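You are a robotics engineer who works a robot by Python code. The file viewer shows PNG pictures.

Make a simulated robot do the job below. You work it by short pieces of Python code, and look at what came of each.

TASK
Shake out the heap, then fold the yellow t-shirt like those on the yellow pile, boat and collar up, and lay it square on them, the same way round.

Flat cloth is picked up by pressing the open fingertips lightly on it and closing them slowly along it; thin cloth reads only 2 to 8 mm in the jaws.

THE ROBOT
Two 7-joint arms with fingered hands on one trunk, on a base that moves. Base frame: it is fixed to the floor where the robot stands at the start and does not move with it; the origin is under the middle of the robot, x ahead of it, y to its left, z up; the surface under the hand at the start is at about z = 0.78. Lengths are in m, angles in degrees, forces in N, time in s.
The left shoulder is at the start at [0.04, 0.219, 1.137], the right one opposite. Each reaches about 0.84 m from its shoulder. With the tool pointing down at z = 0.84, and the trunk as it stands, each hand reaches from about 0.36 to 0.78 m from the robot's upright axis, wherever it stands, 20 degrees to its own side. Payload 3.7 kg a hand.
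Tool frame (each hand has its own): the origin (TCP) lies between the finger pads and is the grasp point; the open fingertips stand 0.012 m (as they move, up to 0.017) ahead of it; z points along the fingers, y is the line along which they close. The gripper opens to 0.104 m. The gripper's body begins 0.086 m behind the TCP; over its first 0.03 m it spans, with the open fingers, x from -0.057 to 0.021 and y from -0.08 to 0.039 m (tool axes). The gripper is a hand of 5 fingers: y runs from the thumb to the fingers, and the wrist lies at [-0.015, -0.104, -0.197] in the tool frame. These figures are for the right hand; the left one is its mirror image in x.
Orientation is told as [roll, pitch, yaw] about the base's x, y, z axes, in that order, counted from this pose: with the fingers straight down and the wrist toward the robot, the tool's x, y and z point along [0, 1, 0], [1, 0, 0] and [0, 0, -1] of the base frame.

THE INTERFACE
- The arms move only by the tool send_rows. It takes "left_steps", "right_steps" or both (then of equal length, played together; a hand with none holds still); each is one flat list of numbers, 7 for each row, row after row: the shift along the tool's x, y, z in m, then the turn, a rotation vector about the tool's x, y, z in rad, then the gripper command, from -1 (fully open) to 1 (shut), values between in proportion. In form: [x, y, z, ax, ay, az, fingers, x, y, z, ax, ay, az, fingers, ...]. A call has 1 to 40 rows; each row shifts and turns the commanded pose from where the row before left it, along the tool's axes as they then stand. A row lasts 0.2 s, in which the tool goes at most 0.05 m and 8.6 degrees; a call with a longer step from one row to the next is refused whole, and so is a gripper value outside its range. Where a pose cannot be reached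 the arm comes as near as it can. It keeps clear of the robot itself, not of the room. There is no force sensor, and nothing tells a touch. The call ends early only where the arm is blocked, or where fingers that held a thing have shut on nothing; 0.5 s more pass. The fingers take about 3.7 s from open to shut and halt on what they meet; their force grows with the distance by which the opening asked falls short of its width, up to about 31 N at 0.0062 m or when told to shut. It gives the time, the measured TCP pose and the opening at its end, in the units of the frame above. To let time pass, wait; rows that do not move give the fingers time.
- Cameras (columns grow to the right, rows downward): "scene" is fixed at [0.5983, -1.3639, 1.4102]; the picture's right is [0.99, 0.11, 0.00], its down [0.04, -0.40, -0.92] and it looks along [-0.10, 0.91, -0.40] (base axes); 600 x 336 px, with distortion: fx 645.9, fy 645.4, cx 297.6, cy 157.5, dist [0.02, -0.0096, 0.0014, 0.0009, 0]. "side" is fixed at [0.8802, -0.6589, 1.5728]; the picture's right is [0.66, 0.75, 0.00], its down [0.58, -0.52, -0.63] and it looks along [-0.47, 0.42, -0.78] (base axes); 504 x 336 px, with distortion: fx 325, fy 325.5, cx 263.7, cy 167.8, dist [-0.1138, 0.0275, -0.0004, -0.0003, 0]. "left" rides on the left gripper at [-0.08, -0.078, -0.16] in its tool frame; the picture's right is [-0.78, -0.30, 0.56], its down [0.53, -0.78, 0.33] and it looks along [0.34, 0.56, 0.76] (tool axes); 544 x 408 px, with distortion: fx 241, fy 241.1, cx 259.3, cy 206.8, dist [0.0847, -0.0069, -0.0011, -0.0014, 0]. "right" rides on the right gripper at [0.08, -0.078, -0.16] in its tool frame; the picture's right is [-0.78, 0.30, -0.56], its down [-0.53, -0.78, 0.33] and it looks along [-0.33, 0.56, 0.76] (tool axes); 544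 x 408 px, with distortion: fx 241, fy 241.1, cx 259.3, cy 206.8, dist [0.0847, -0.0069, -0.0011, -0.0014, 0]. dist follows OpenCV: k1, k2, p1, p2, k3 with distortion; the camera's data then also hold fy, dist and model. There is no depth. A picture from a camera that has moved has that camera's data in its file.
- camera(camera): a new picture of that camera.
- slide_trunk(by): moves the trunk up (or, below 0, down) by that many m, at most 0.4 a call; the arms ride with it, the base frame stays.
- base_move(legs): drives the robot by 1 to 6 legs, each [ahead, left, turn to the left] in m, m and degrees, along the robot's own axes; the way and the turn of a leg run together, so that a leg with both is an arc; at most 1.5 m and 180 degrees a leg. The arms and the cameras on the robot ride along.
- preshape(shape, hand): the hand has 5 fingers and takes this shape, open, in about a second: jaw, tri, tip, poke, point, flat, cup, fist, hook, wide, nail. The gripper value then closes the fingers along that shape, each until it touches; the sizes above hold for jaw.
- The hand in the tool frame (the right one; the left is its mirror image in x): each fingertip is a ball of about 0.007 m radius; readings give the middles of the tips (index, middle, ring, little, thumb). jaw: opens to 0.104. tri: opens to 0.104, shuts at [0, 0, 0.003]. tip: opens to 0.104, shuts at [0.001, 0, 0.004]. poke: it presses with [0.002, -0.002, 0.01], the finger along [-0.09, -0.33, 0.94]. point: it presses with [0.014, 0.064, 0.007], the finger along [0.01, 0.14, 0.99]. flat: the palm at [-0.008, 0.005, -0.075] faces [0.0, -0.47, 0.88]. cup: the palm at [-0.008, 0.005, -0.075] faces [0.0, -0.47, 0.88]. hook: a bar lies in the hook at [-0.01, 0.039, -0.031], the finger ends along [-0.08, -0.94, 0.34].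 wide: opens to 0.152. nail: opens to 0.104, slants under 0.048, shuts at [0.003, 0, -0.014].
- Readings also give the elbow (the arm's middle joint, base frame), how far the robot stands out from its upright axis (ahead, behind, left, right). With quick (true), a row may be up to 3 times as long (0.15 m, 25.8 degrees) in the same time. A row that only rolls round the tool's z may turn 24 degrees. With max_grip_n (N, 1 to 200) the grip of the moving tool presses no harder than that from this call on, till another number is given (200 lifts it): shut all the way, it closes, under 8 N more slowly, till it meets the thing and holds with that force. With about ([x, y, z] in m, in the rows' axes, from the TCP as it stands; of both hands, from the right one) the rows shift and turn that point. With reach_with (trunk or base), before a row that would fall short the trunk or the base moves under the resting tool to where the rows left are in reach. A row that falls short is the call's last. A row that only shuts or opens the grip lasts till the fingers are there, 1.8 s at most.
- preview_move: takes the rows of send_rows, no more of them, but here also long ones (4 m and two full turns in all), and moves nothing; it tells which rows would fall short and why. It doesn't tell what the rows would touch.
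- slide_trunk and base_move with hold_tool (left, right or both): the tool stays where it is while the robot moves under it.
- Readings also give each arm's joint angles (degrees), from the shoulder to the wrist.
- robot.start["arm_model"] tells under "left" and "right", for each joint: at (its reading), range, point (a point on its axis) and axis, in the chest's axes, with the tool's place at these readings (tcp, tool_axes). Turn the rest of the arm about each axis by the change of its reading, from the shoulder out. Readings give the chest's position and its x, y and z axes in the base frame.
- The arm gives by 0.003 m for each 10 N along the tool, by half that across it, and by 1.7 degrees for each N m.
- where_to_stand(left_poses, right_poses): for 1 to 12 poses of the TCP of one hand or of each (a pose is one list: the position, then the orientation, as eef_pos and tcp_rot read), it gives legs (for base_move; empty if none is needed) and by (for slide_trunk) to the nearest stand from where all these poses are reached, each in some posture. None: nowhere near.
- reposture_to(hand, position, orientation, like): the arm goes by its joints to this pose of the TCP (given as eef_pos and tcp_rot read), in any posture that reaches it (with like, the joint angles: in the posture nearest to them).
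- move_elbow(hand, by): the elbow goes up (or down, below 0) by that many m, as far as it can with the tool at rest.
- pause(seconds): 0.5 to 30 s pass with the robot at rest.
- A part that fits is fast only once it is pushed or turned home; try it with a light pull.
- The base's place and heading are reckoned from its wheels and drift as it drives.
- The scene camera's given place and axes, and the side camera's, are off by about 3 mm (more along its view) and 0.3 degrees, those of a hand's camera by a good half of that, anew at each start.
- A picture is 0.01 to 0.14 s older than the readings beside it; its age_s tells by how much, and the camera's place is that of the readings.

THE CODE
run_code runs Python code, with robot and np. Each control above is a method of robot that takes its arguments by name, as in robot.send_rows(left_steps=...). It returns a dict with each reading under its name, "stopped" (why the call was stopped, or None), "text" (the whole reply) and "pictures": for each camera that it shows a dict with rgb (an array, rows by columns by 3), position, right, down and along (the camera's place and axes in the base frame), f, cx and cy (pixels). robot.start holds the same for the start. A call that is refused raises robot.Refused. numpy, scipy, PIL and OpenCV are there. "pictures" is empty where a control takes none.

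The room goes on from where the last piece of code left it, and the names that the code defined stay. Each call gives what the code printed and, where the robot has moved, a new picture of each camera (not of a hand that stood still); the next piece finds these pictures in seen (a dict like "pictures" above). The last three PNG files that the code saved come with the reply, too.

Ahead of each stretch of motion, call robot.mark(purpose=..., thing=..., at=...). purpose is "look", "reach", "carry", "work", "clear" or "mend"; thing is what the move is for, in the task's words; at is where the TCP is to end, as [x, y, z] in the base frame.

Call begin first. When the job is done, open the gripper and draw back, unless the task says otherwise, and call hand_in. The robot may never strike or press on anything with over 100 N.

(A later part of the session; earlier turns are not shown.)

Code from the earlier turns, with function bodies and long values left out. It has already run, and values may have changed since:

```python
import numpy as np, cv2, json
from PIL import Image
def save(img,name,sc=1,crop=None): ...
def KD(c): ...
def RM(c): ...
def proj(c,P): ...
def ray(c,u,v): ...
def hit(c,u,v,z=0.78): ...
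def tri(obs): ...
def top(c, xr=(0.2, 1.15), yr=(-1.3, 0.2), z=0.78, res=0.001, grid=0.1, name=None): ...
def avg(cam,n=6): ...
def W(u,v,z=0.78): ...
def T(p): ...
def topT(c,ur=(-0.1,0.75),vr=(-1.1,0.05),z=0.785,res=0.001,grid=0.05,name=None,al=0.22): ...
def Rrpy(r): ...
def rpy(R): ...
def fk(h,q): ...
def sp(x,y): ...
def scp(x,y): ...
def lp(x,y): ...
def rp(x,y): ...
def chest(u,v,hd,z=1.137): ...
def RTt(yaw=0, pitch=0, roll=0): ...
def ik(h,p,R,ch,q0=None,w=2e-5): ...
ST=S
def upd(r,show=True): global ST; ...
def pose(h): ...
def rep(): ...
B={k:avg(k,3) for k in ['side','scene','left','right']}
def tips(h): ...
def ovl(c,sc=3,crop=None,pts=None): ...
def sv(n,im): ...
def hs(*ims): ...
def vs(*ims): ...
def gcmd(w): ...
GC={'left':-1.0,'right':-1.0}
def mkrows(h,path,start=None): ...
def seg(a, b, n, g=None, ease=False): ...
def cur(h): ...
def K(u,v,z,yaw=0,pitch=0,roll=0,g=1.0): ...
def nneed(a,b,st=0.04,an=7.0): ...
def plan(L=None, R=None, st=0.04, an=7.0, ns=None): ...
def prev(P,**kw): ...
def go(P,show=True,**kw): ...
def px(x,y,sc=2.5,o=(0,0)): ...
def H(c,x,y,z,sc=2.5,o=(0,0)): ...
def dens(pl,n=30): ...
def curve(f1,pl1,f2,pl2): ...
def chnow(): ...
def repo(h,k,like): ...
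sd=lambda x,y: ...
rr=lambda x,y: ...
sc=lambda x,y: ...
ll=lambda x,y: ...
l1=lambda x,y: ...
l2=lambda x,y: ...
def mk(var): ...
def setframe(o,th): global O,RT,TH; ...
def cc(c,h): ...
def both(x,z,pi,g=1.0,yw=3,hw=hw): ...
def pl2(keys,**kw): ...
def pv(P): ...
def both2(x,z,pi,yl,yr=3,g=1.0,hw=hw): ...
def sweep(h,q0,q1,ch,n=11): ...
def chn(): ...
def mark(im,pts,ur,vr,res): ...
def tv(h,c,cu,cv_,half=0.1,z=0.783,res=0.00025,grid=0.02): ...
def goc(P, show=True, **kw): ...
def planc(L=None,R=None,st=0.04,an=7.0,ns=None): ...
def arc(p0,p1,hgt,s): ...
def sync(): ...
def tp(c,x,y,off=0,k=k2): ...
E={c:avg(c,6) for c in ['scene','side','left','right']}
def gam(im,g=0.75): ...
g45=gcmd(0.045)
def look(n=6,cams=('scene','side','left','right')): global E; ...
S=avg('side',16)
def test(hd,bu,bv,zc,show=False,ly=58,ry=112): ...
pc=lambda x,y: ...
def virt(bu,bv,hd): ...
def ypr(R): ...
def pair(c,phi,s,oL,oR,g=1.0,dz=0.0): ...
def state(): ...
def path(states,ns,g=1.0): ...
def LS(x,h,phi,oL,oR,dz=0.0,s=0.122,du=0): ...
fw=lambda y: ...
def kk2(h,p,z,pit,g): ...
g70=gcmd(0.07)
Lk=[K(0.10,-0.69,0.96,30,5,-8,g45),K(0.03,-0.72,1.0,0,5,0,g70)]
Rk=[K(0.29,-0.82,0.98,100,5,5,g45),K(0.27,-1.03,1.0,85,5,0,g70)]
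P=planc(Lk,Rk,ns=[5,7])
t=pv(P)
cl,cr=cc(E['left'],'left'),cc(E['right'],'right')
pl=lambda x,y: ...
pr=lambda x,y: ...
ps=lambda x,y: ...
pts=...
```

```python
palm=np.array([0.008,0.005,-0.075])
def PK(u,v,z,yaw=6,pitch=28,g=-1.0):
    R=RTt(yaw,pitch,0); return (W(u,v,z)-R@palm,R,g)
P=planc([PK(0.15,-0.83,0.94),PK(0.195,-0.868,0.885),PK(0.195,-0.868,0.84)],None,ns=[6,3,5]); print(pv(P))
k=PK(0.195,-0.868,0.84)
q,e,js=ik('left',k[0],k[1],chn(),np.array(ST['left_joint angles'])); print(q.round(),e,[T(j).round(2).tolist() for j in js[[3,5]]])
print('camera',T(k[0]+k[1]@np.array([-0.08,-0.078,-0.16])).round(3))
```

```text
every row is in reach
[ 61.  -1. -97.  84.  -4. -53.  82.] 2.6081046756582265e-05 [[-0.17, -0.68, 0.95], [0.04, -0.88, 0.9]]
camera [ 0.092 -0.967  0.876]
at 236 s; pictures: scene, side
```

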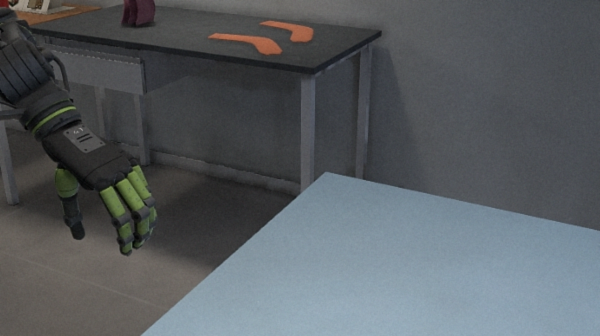

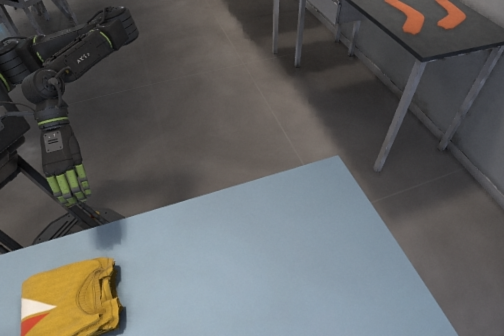

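```python
robot.mark(purpose='reach',thing='folded yellow t-shirt',at=PK(0.195,-0.868,0.885)[0].tolist())
upd(robot.preshape(shape='flat',hand='left')); GC['left']=-1.0; sync()
print(ST['left_fingertips'])
P=planc([PK(0.15,-0.83,0.94),PK(0.195,-0.868,0.89)],None,ns=[6,3]); t=pv(P); print(t)
if 'every row' in t:
    goc(P)
    print([T(p).round(3).tolist() for p in tips('left')])
    look(4,('left','right','side'))
    Image.fromarray(np.hstack([gam(ovl(E[h],1.8)) for h in ['left','right']])).save('b.png')
    Image.fromarray(gam(ovl(E['side'],9,(0,190,160,336)))).save('a.png')
```

```text
t 237.2 stopped None base [-0.268 -1.035] 42.4 chest z 1.1064
  left [ 0.0359 -0.7178  1.0022] [-1.6  4.9  0.1] w 0.096 q [104.1, 40.5, -89.4, 119.4, 77.4, -59.9, 42.2] elb [-0.33 -0.54  1.17]
  right [ 0.2701 -1.0318  1.0001] [85.3  5.1  0. ] w 0.0714 q [86.7, 91.6, -70.9, 112.1, 112.0, -65.5, -23.3] elb [ 0.13 -1.4   1.11]
[[-0.0108, 0.0918, -0.0209], [0.0109, 0.1036, -0.0162], [0.0322, 0.0948, -0.0209], [0.0538, 0.0704, -0.0298], [-0.0466, 0.0527, -0.0466]]
every row is in reach
t 239.5 stopped None base [-0.268 -1.035] 42.4 chest z 1.1054
  left [ 0.2263 -0.873   0.821 ] [ 6.  28.   0.1] w 0.096 q [70.6, 0.1, -99.6, 91.7, 4.1, -58.0, 84.4] elb [-0.15 -0.66  1.  ]
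  right [ 0.2703 -1.032   1.0001] [85.3  5.1  0. ] w 0.0714 q [86.9, 91.4, -70.7, 112.3, 111.8, -65.7, -22.8] elb [ 0.13 -1.4   1.11]
[[0.3, -0.878, 0.888], [0.308, -0.854, 0.883], [0.297, -0.833, 0.887], [0.269, -0.815, 0.885], [0.258, -0.911, 0.889]]
at 240 s; pictures: scene, left, side, b.png, a.png
```

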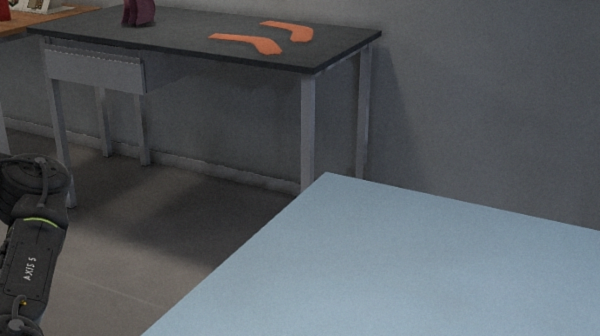

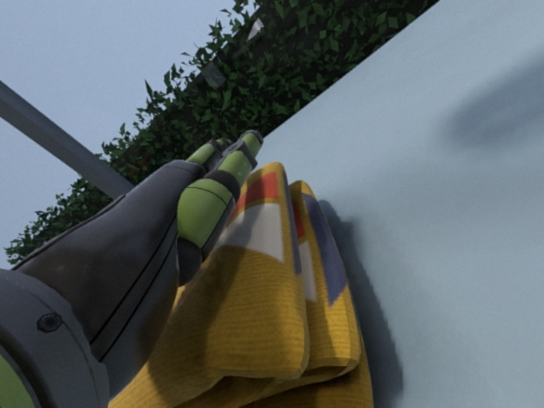

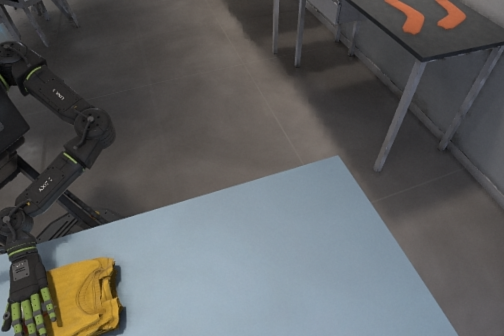

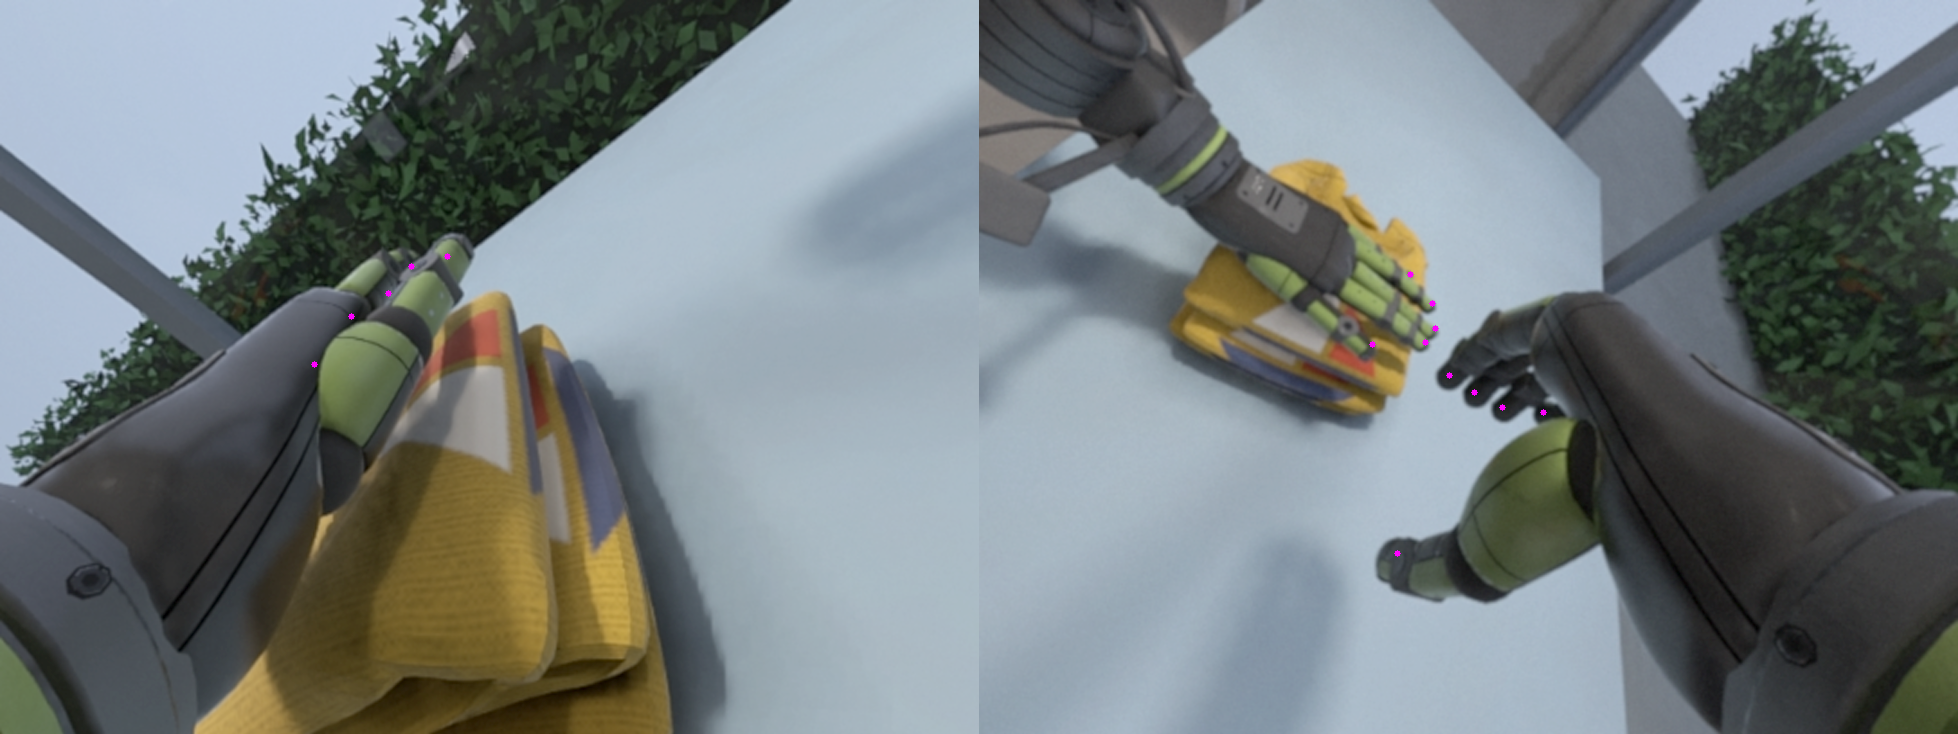

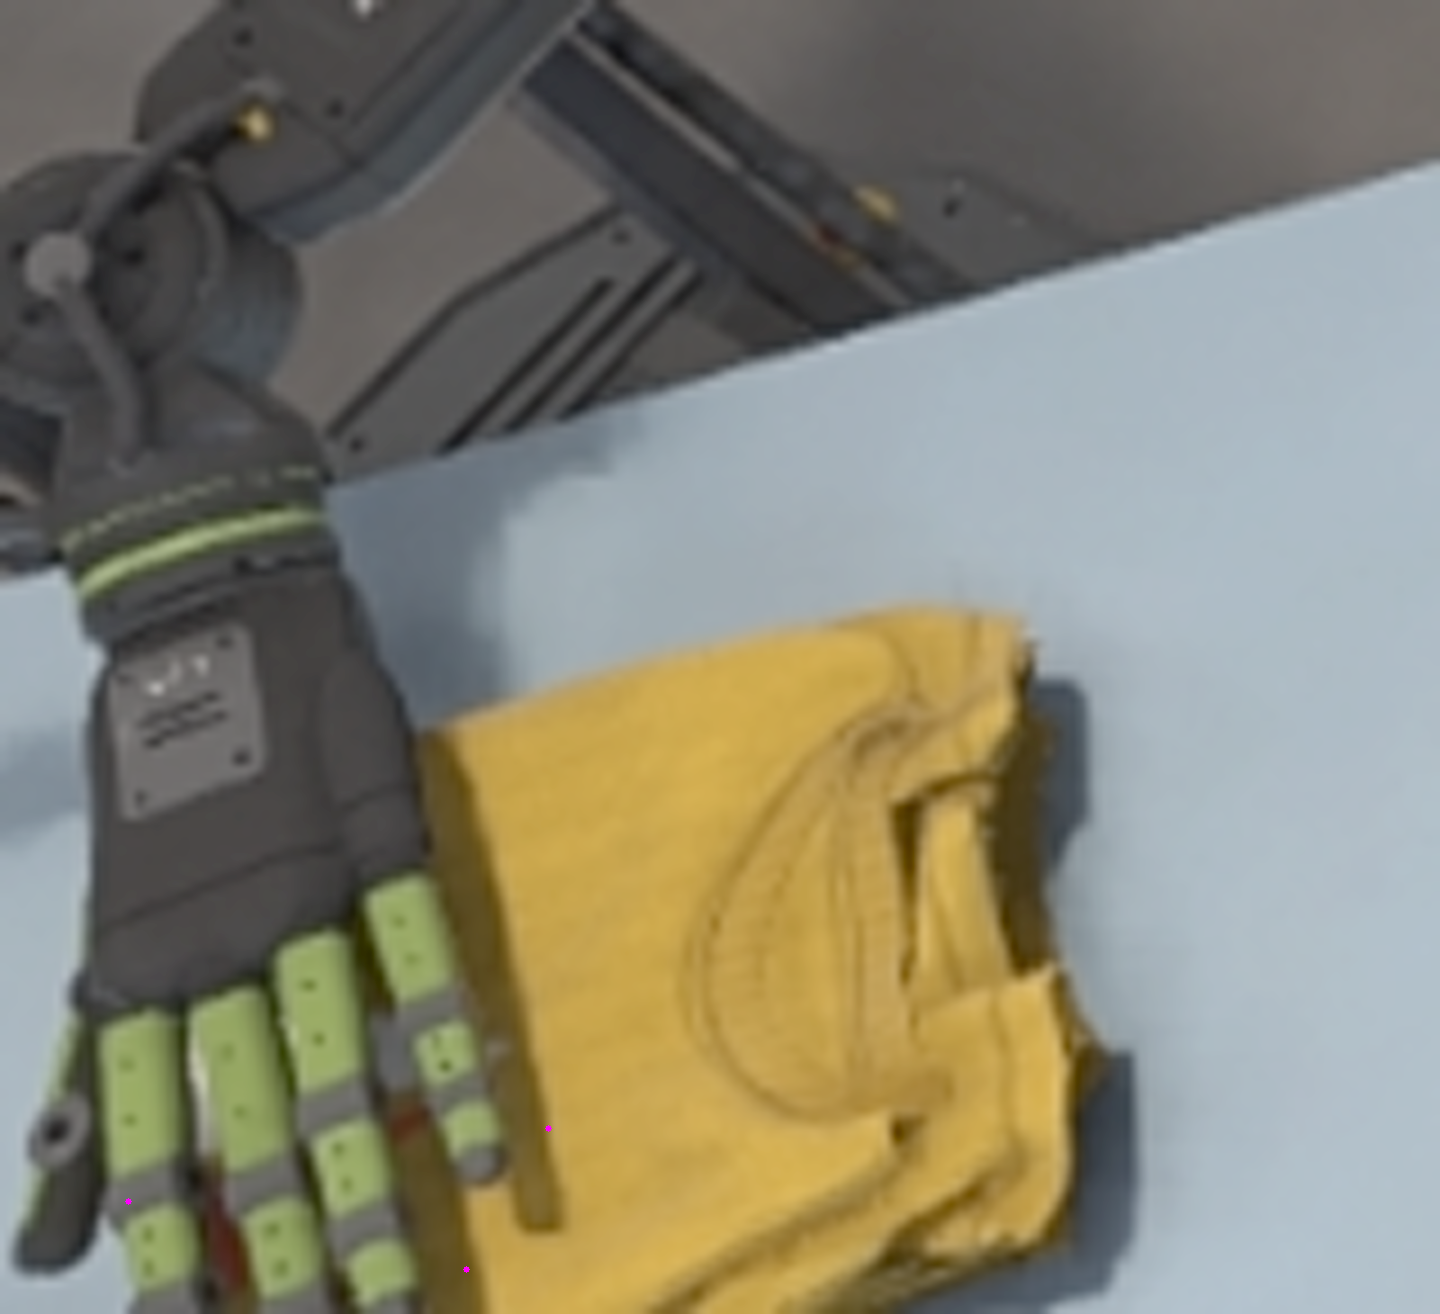

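```python
k=PK(0.195,-0.868,0.845)
robot.mark(purpose='work',thing='folded yellow t-shirt',at=k[0].tolist())
r=goc(planc([k],None,ns=[6]))
print('short of aim',(pose('left')[0]-k[0]).round(4))
Pm={c:robot.camera(camera=c)['pictures'][c] for c in ('left','right')}
Image.fromarray(np.hstack([gam(ovl(Pm[h],1.8)) for h in ['left','right']])).save('c.png')
if r['stopped']: sync()
kend=K(0.03,-0.72,1.0,0,5,0,-1.0)
P=planc([PK(0.195,-0.868,0.90),PK(0.14,-0.82,0.96,4,22),kend],None,ns=[3,3,5]); t=pv(P); print(t)
if 'every row' in t:
    robot.mark(purpose='clear',thing='folded yellow t-shirt',at=kend[0].tolist())
    goc(P)
    E0=E; look(10,('left','right','side'))
    cl,cr=cc(E['left'],'left'),cc(E['right'],'right')
    Image.fromarray(gam(ovl(E['left'],9,(255,70,465,250),pts=[W(0,0,0)]),.7)).save('a.png')
    Image.fromarray(gam(ovl(E['right'],10,(95,80,265,245),pts=[W(0,0,0)]),.7)).save('b.png')
```

```text
t 241.2 stopped None base [-0.268 -1.035] 42.4 chest z 1.1058
  left [ 0.2269 -0.8724  0.7774] [ 6.  28.1  0.1] w 0.096 q [65.9, -0.7, -102.1, 86.5, -2.0, -54.4, 87.4] elb [-0.16 -0.67  0.97]
  right [ 0.2701 -1.032   1.0002] [85.3  5.1  0. ] w 0.0714 q [86.8, 91.5, -70.7, 112.3, 111.8, -65.6, -22.9] elb [ 0.13 -1.4   1.11]
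short of aim [0.0005 0.0001 0.001 ]
every row is in reach
t 245.1 stopped None base [-0.268 -1.035] 42.4 chest z 1.1052
  left [ 0.0298 -0.7188  0.9992] [ 0.3  5.1 -0.1] w 0.096 q [104.4, 41.1, -89.8, 121.3, 75.6, -60.6, 45.8] elb [-0.33 -0.54  1.17]
  right [ 0.2699 -1.0322  1.0005] [85.3  5.1  0. ] w 0.0714 q [86.8, 91.6, -70.7, 112.1, 112.1, -65.8, -23.2] elb [ 0.13 -1.4   1.11]
at 245 s; pictures: scene, left, side, c.png, a.png, b.png
```

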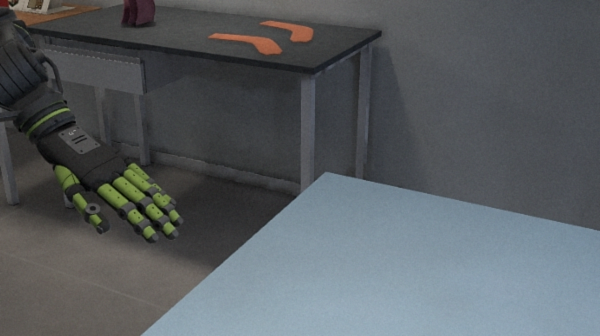

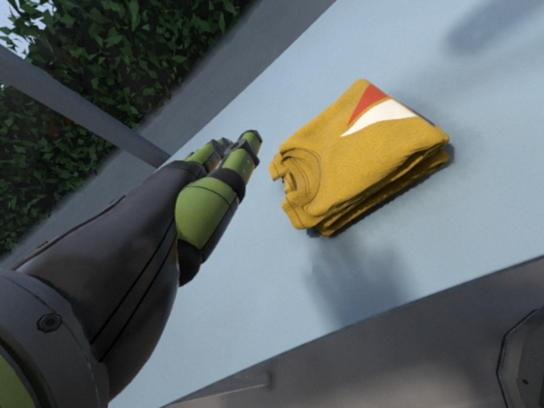

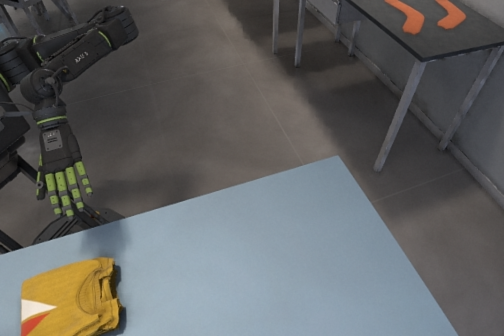

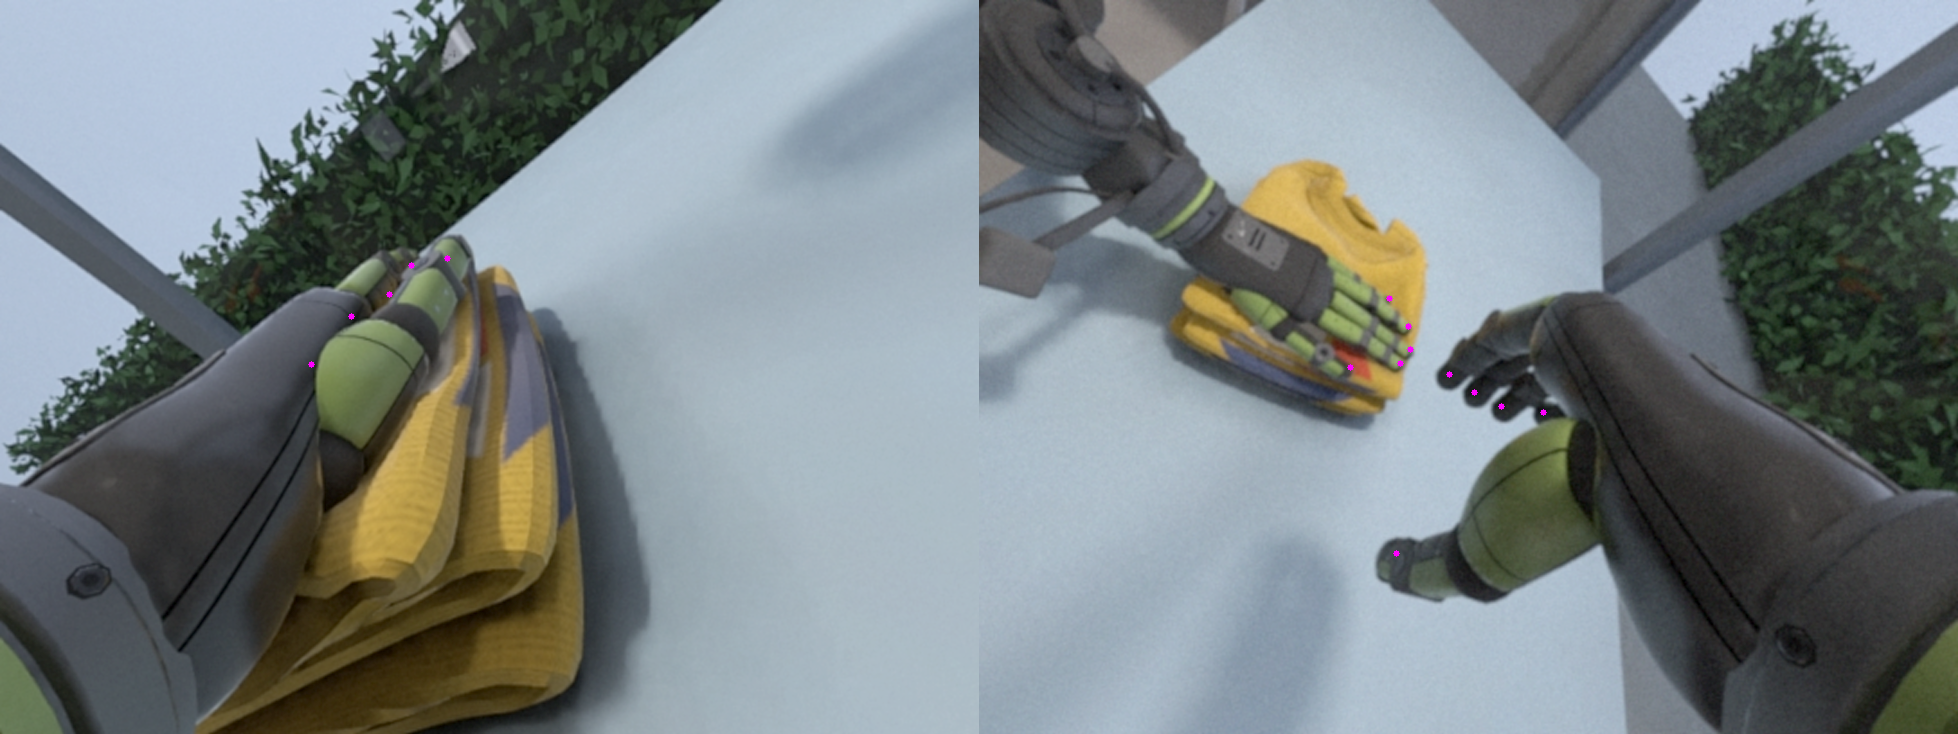

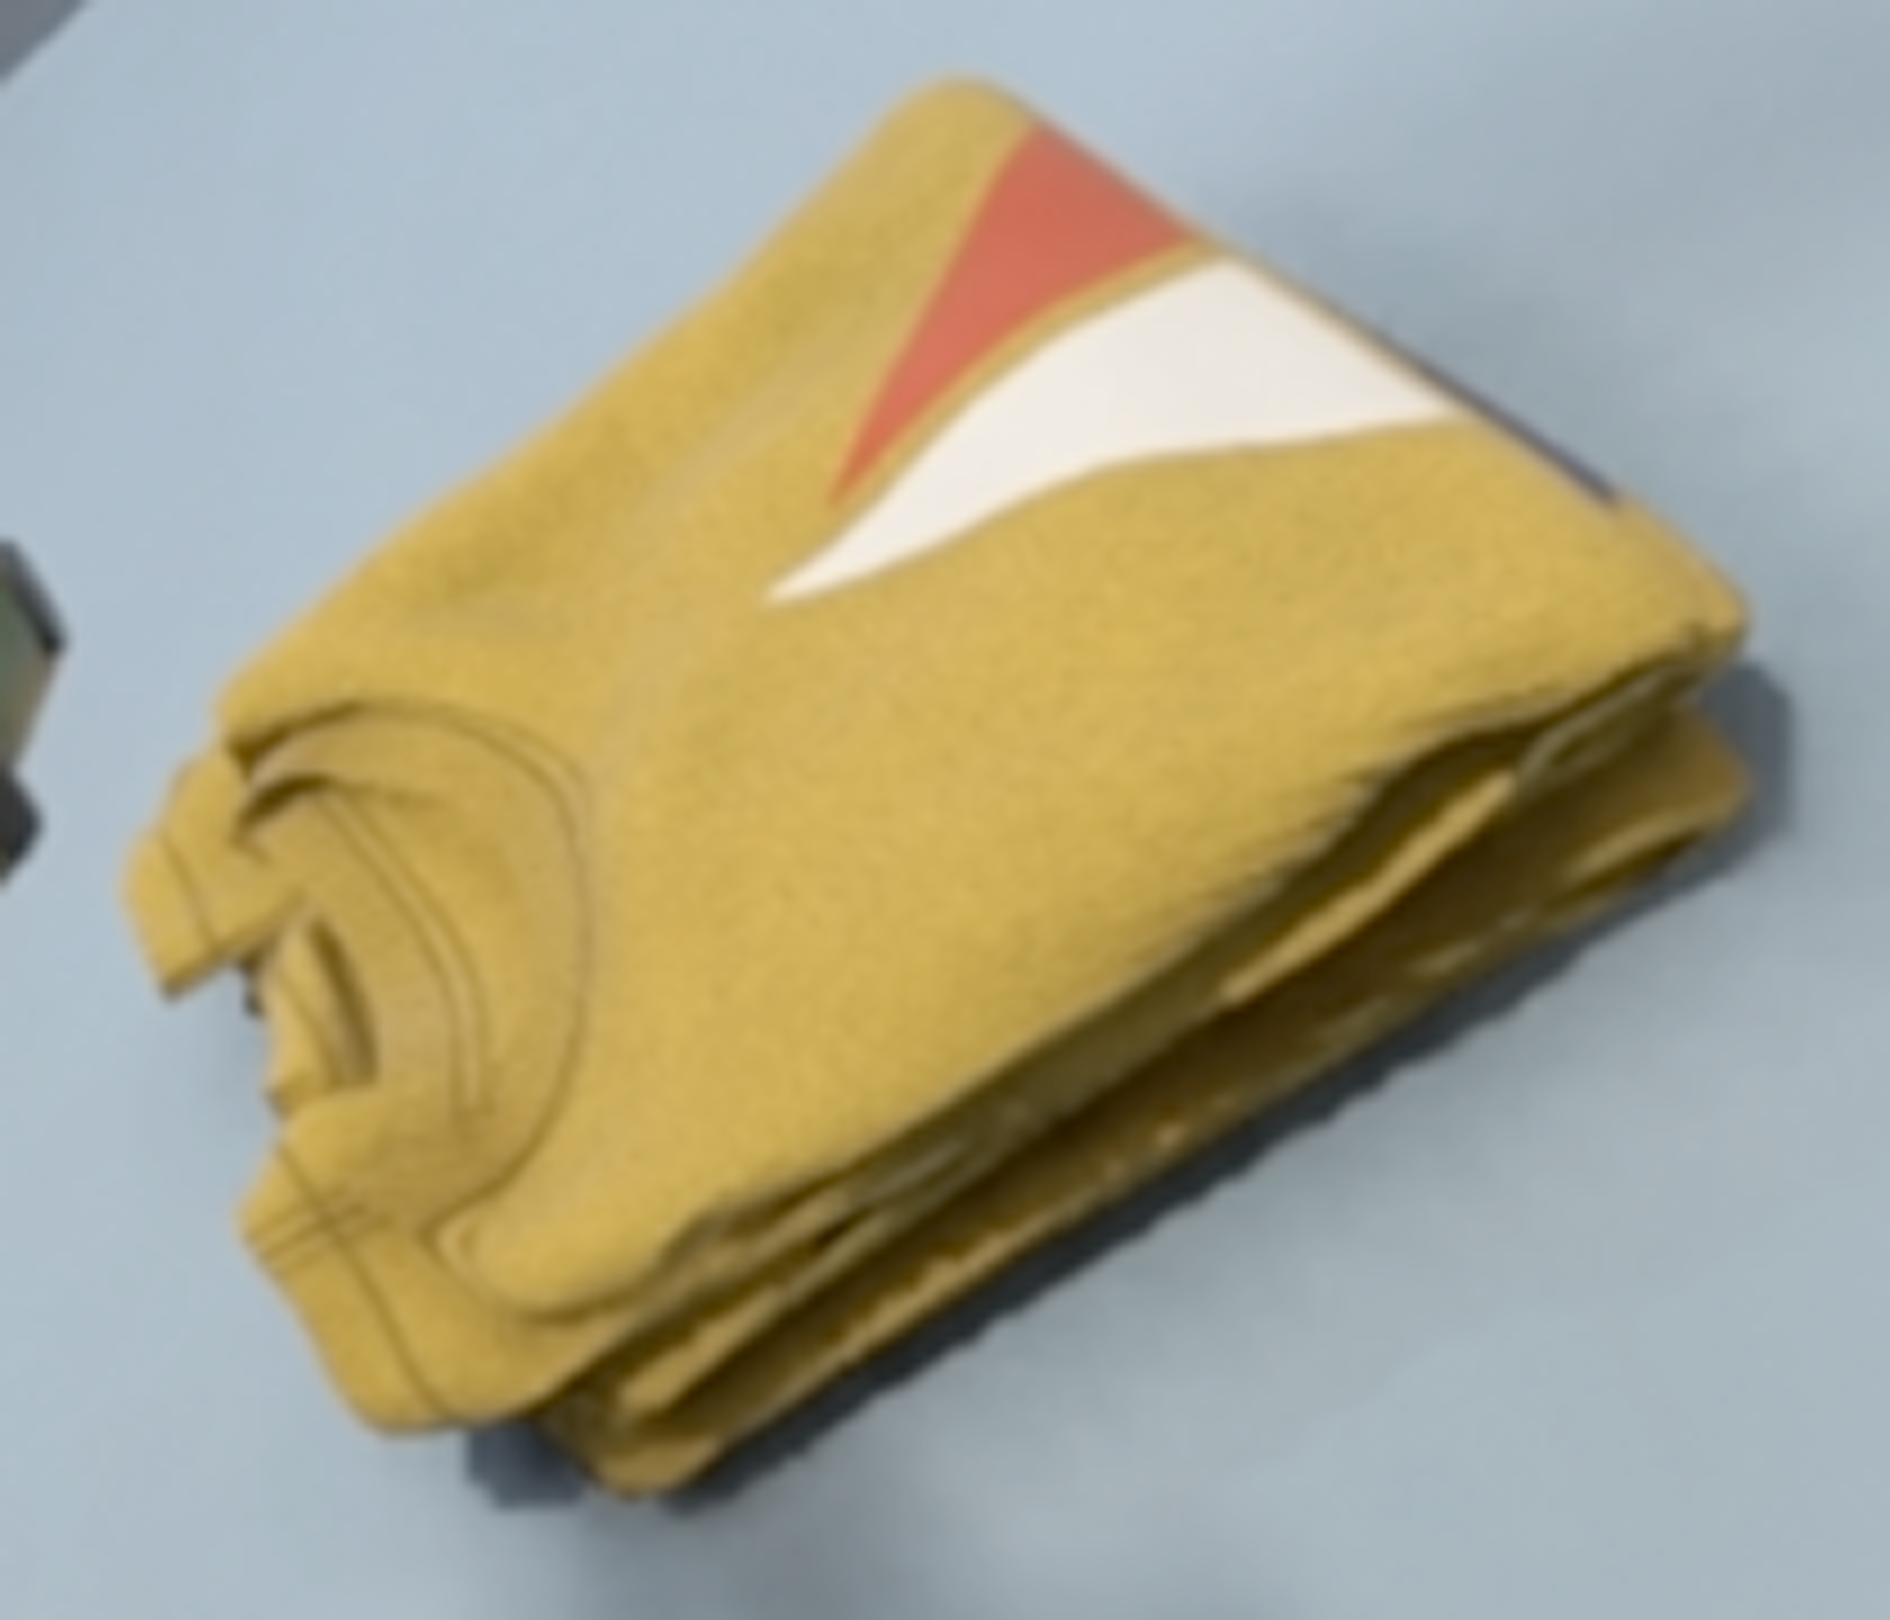

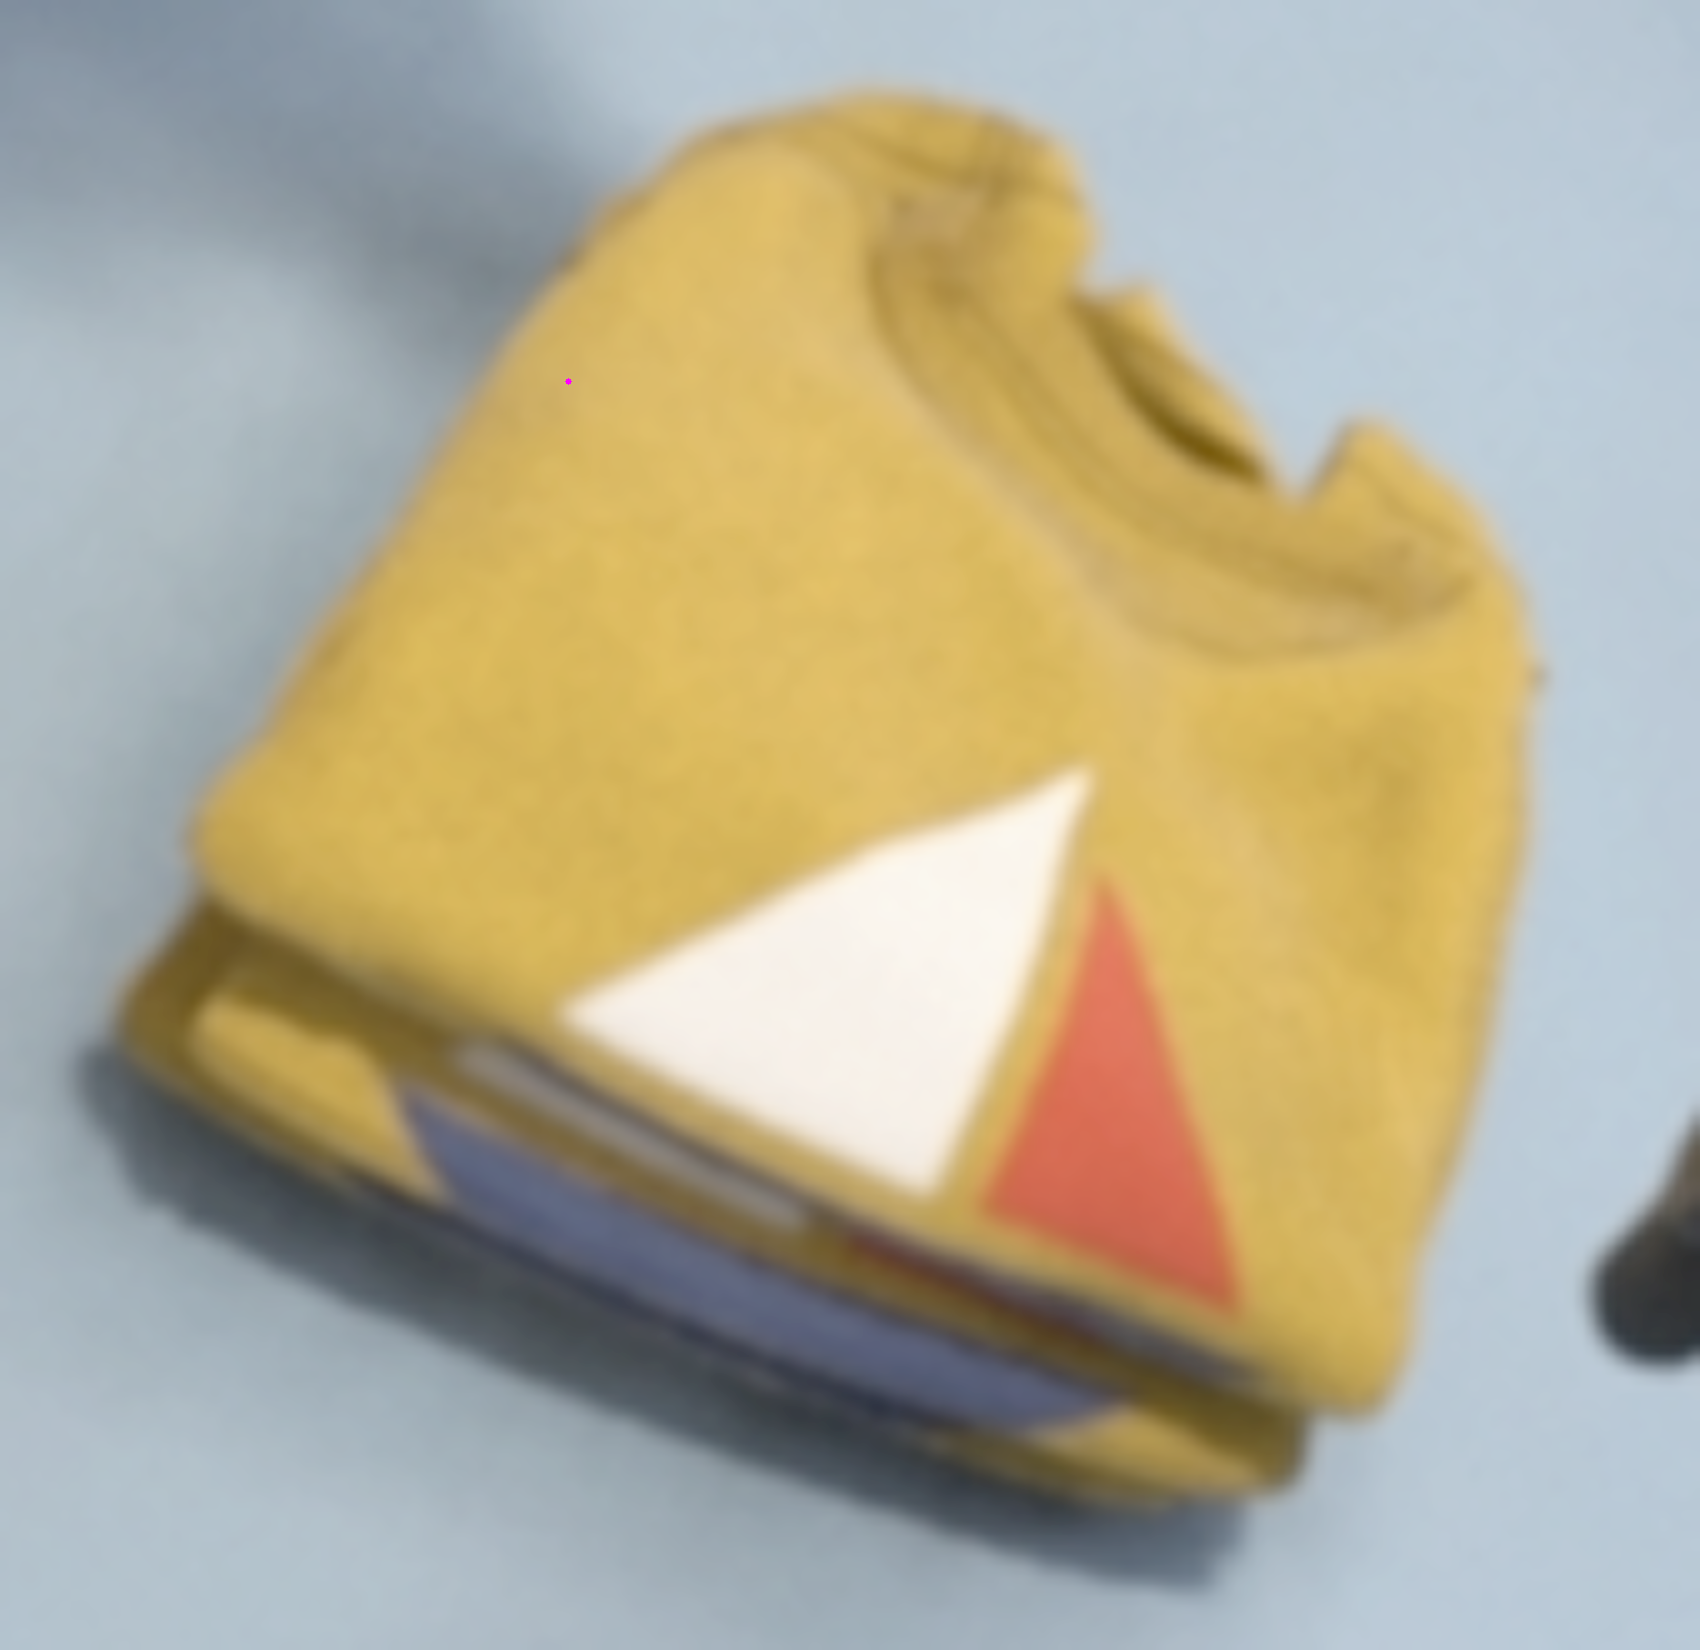

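```python
pl=lambda x,y:(cl,*px(x,y,9,(255,70))); pr=lambda x,y:(cr,*px(x,y,10,(95,80)))
for n,o in dict(apex=[pl(762,602),pr(1095,760)],whiteNear=[pl(1468,412),pr(555,1015)],whiteMid=[pl(1225,255),pr(932,1197)],foldNear=[pl(1745,615),pr(192,840)],foldFar=[pl(960,75),pr(1385,1405)],flapFar=[pl(168,995),pr(1352,425)],bulge=[pl(1110,465),pr(880,850)]).items():
    p,e=tri(o); print(n,T(p).round(3),e)
kz=dict(ur=(0.06,0.38),vr=(-1.0,-0.67),z=0.842,res=0.0005,grid=0.02)
out=[]
for c in (E['side'],cr):
    im=topT(c,**kz); q=np.array([(0.118,-0.742),(0.144,-0.945),(0.318,-0.929),(0.298,-0.728)])
    cv2.polylines(im,[np.c_[(-0.67-q[:,1])/0.0005,(0.38-q[:,0])/0.0005].astype(np.int32)],True,(255,0,255),1); out.append(im)
Image.fromarray(np.hstack(out)).save('a.png')
```

```text
apex [ 0.229 -0.843  0.849] [0.0003, 0.0003]
whiteNear [ 0.182 -0.931  0.843] [0.0011, 0.0011]
whiteMid [ 0.237 -0.928  0.843] [0.0017, 0.0017]
foldNear [ 0.134 -0.932  0.839] [0.0019, 0.0019]
foldFar [ 0.315 -0.922  0.843] [0.0014, 0.0014]
flapFar [ 0.249 -0.71   0.834] [0.001, 0.001]
bulge [ 0.205 -0.891  0.857] [0.0019, 0.0019]
at 245 s; pictures: a.png
```

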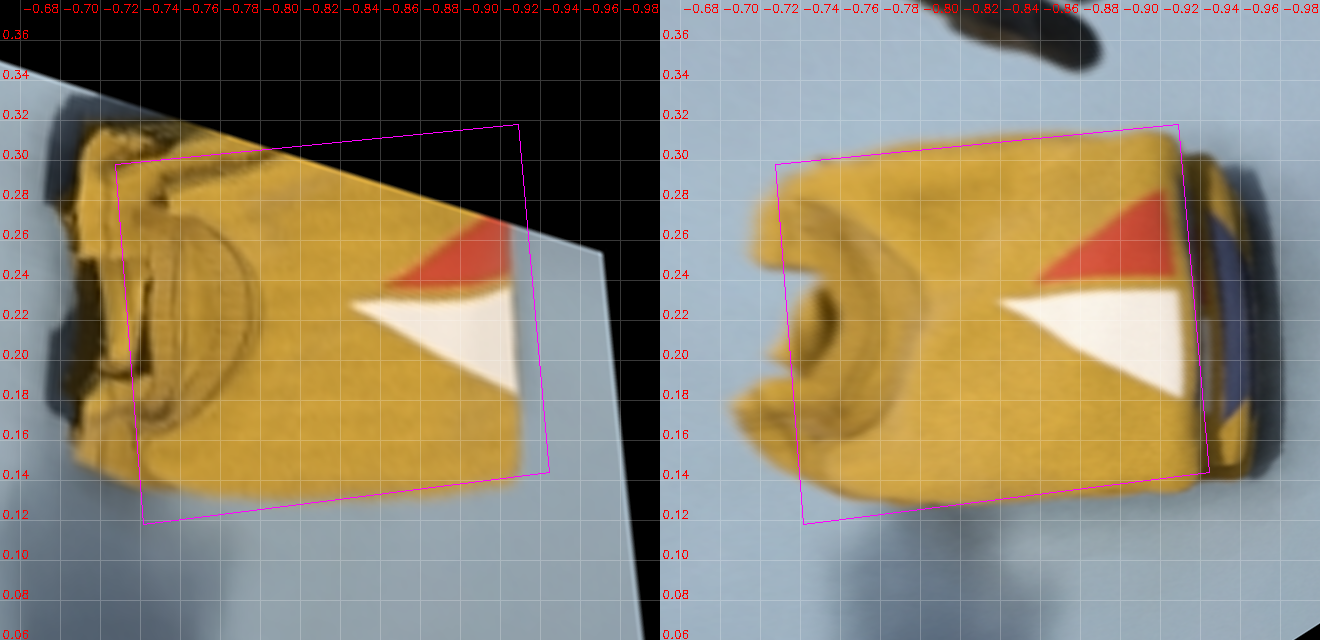

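Request:
hand_in()

```text
Handed in.
```

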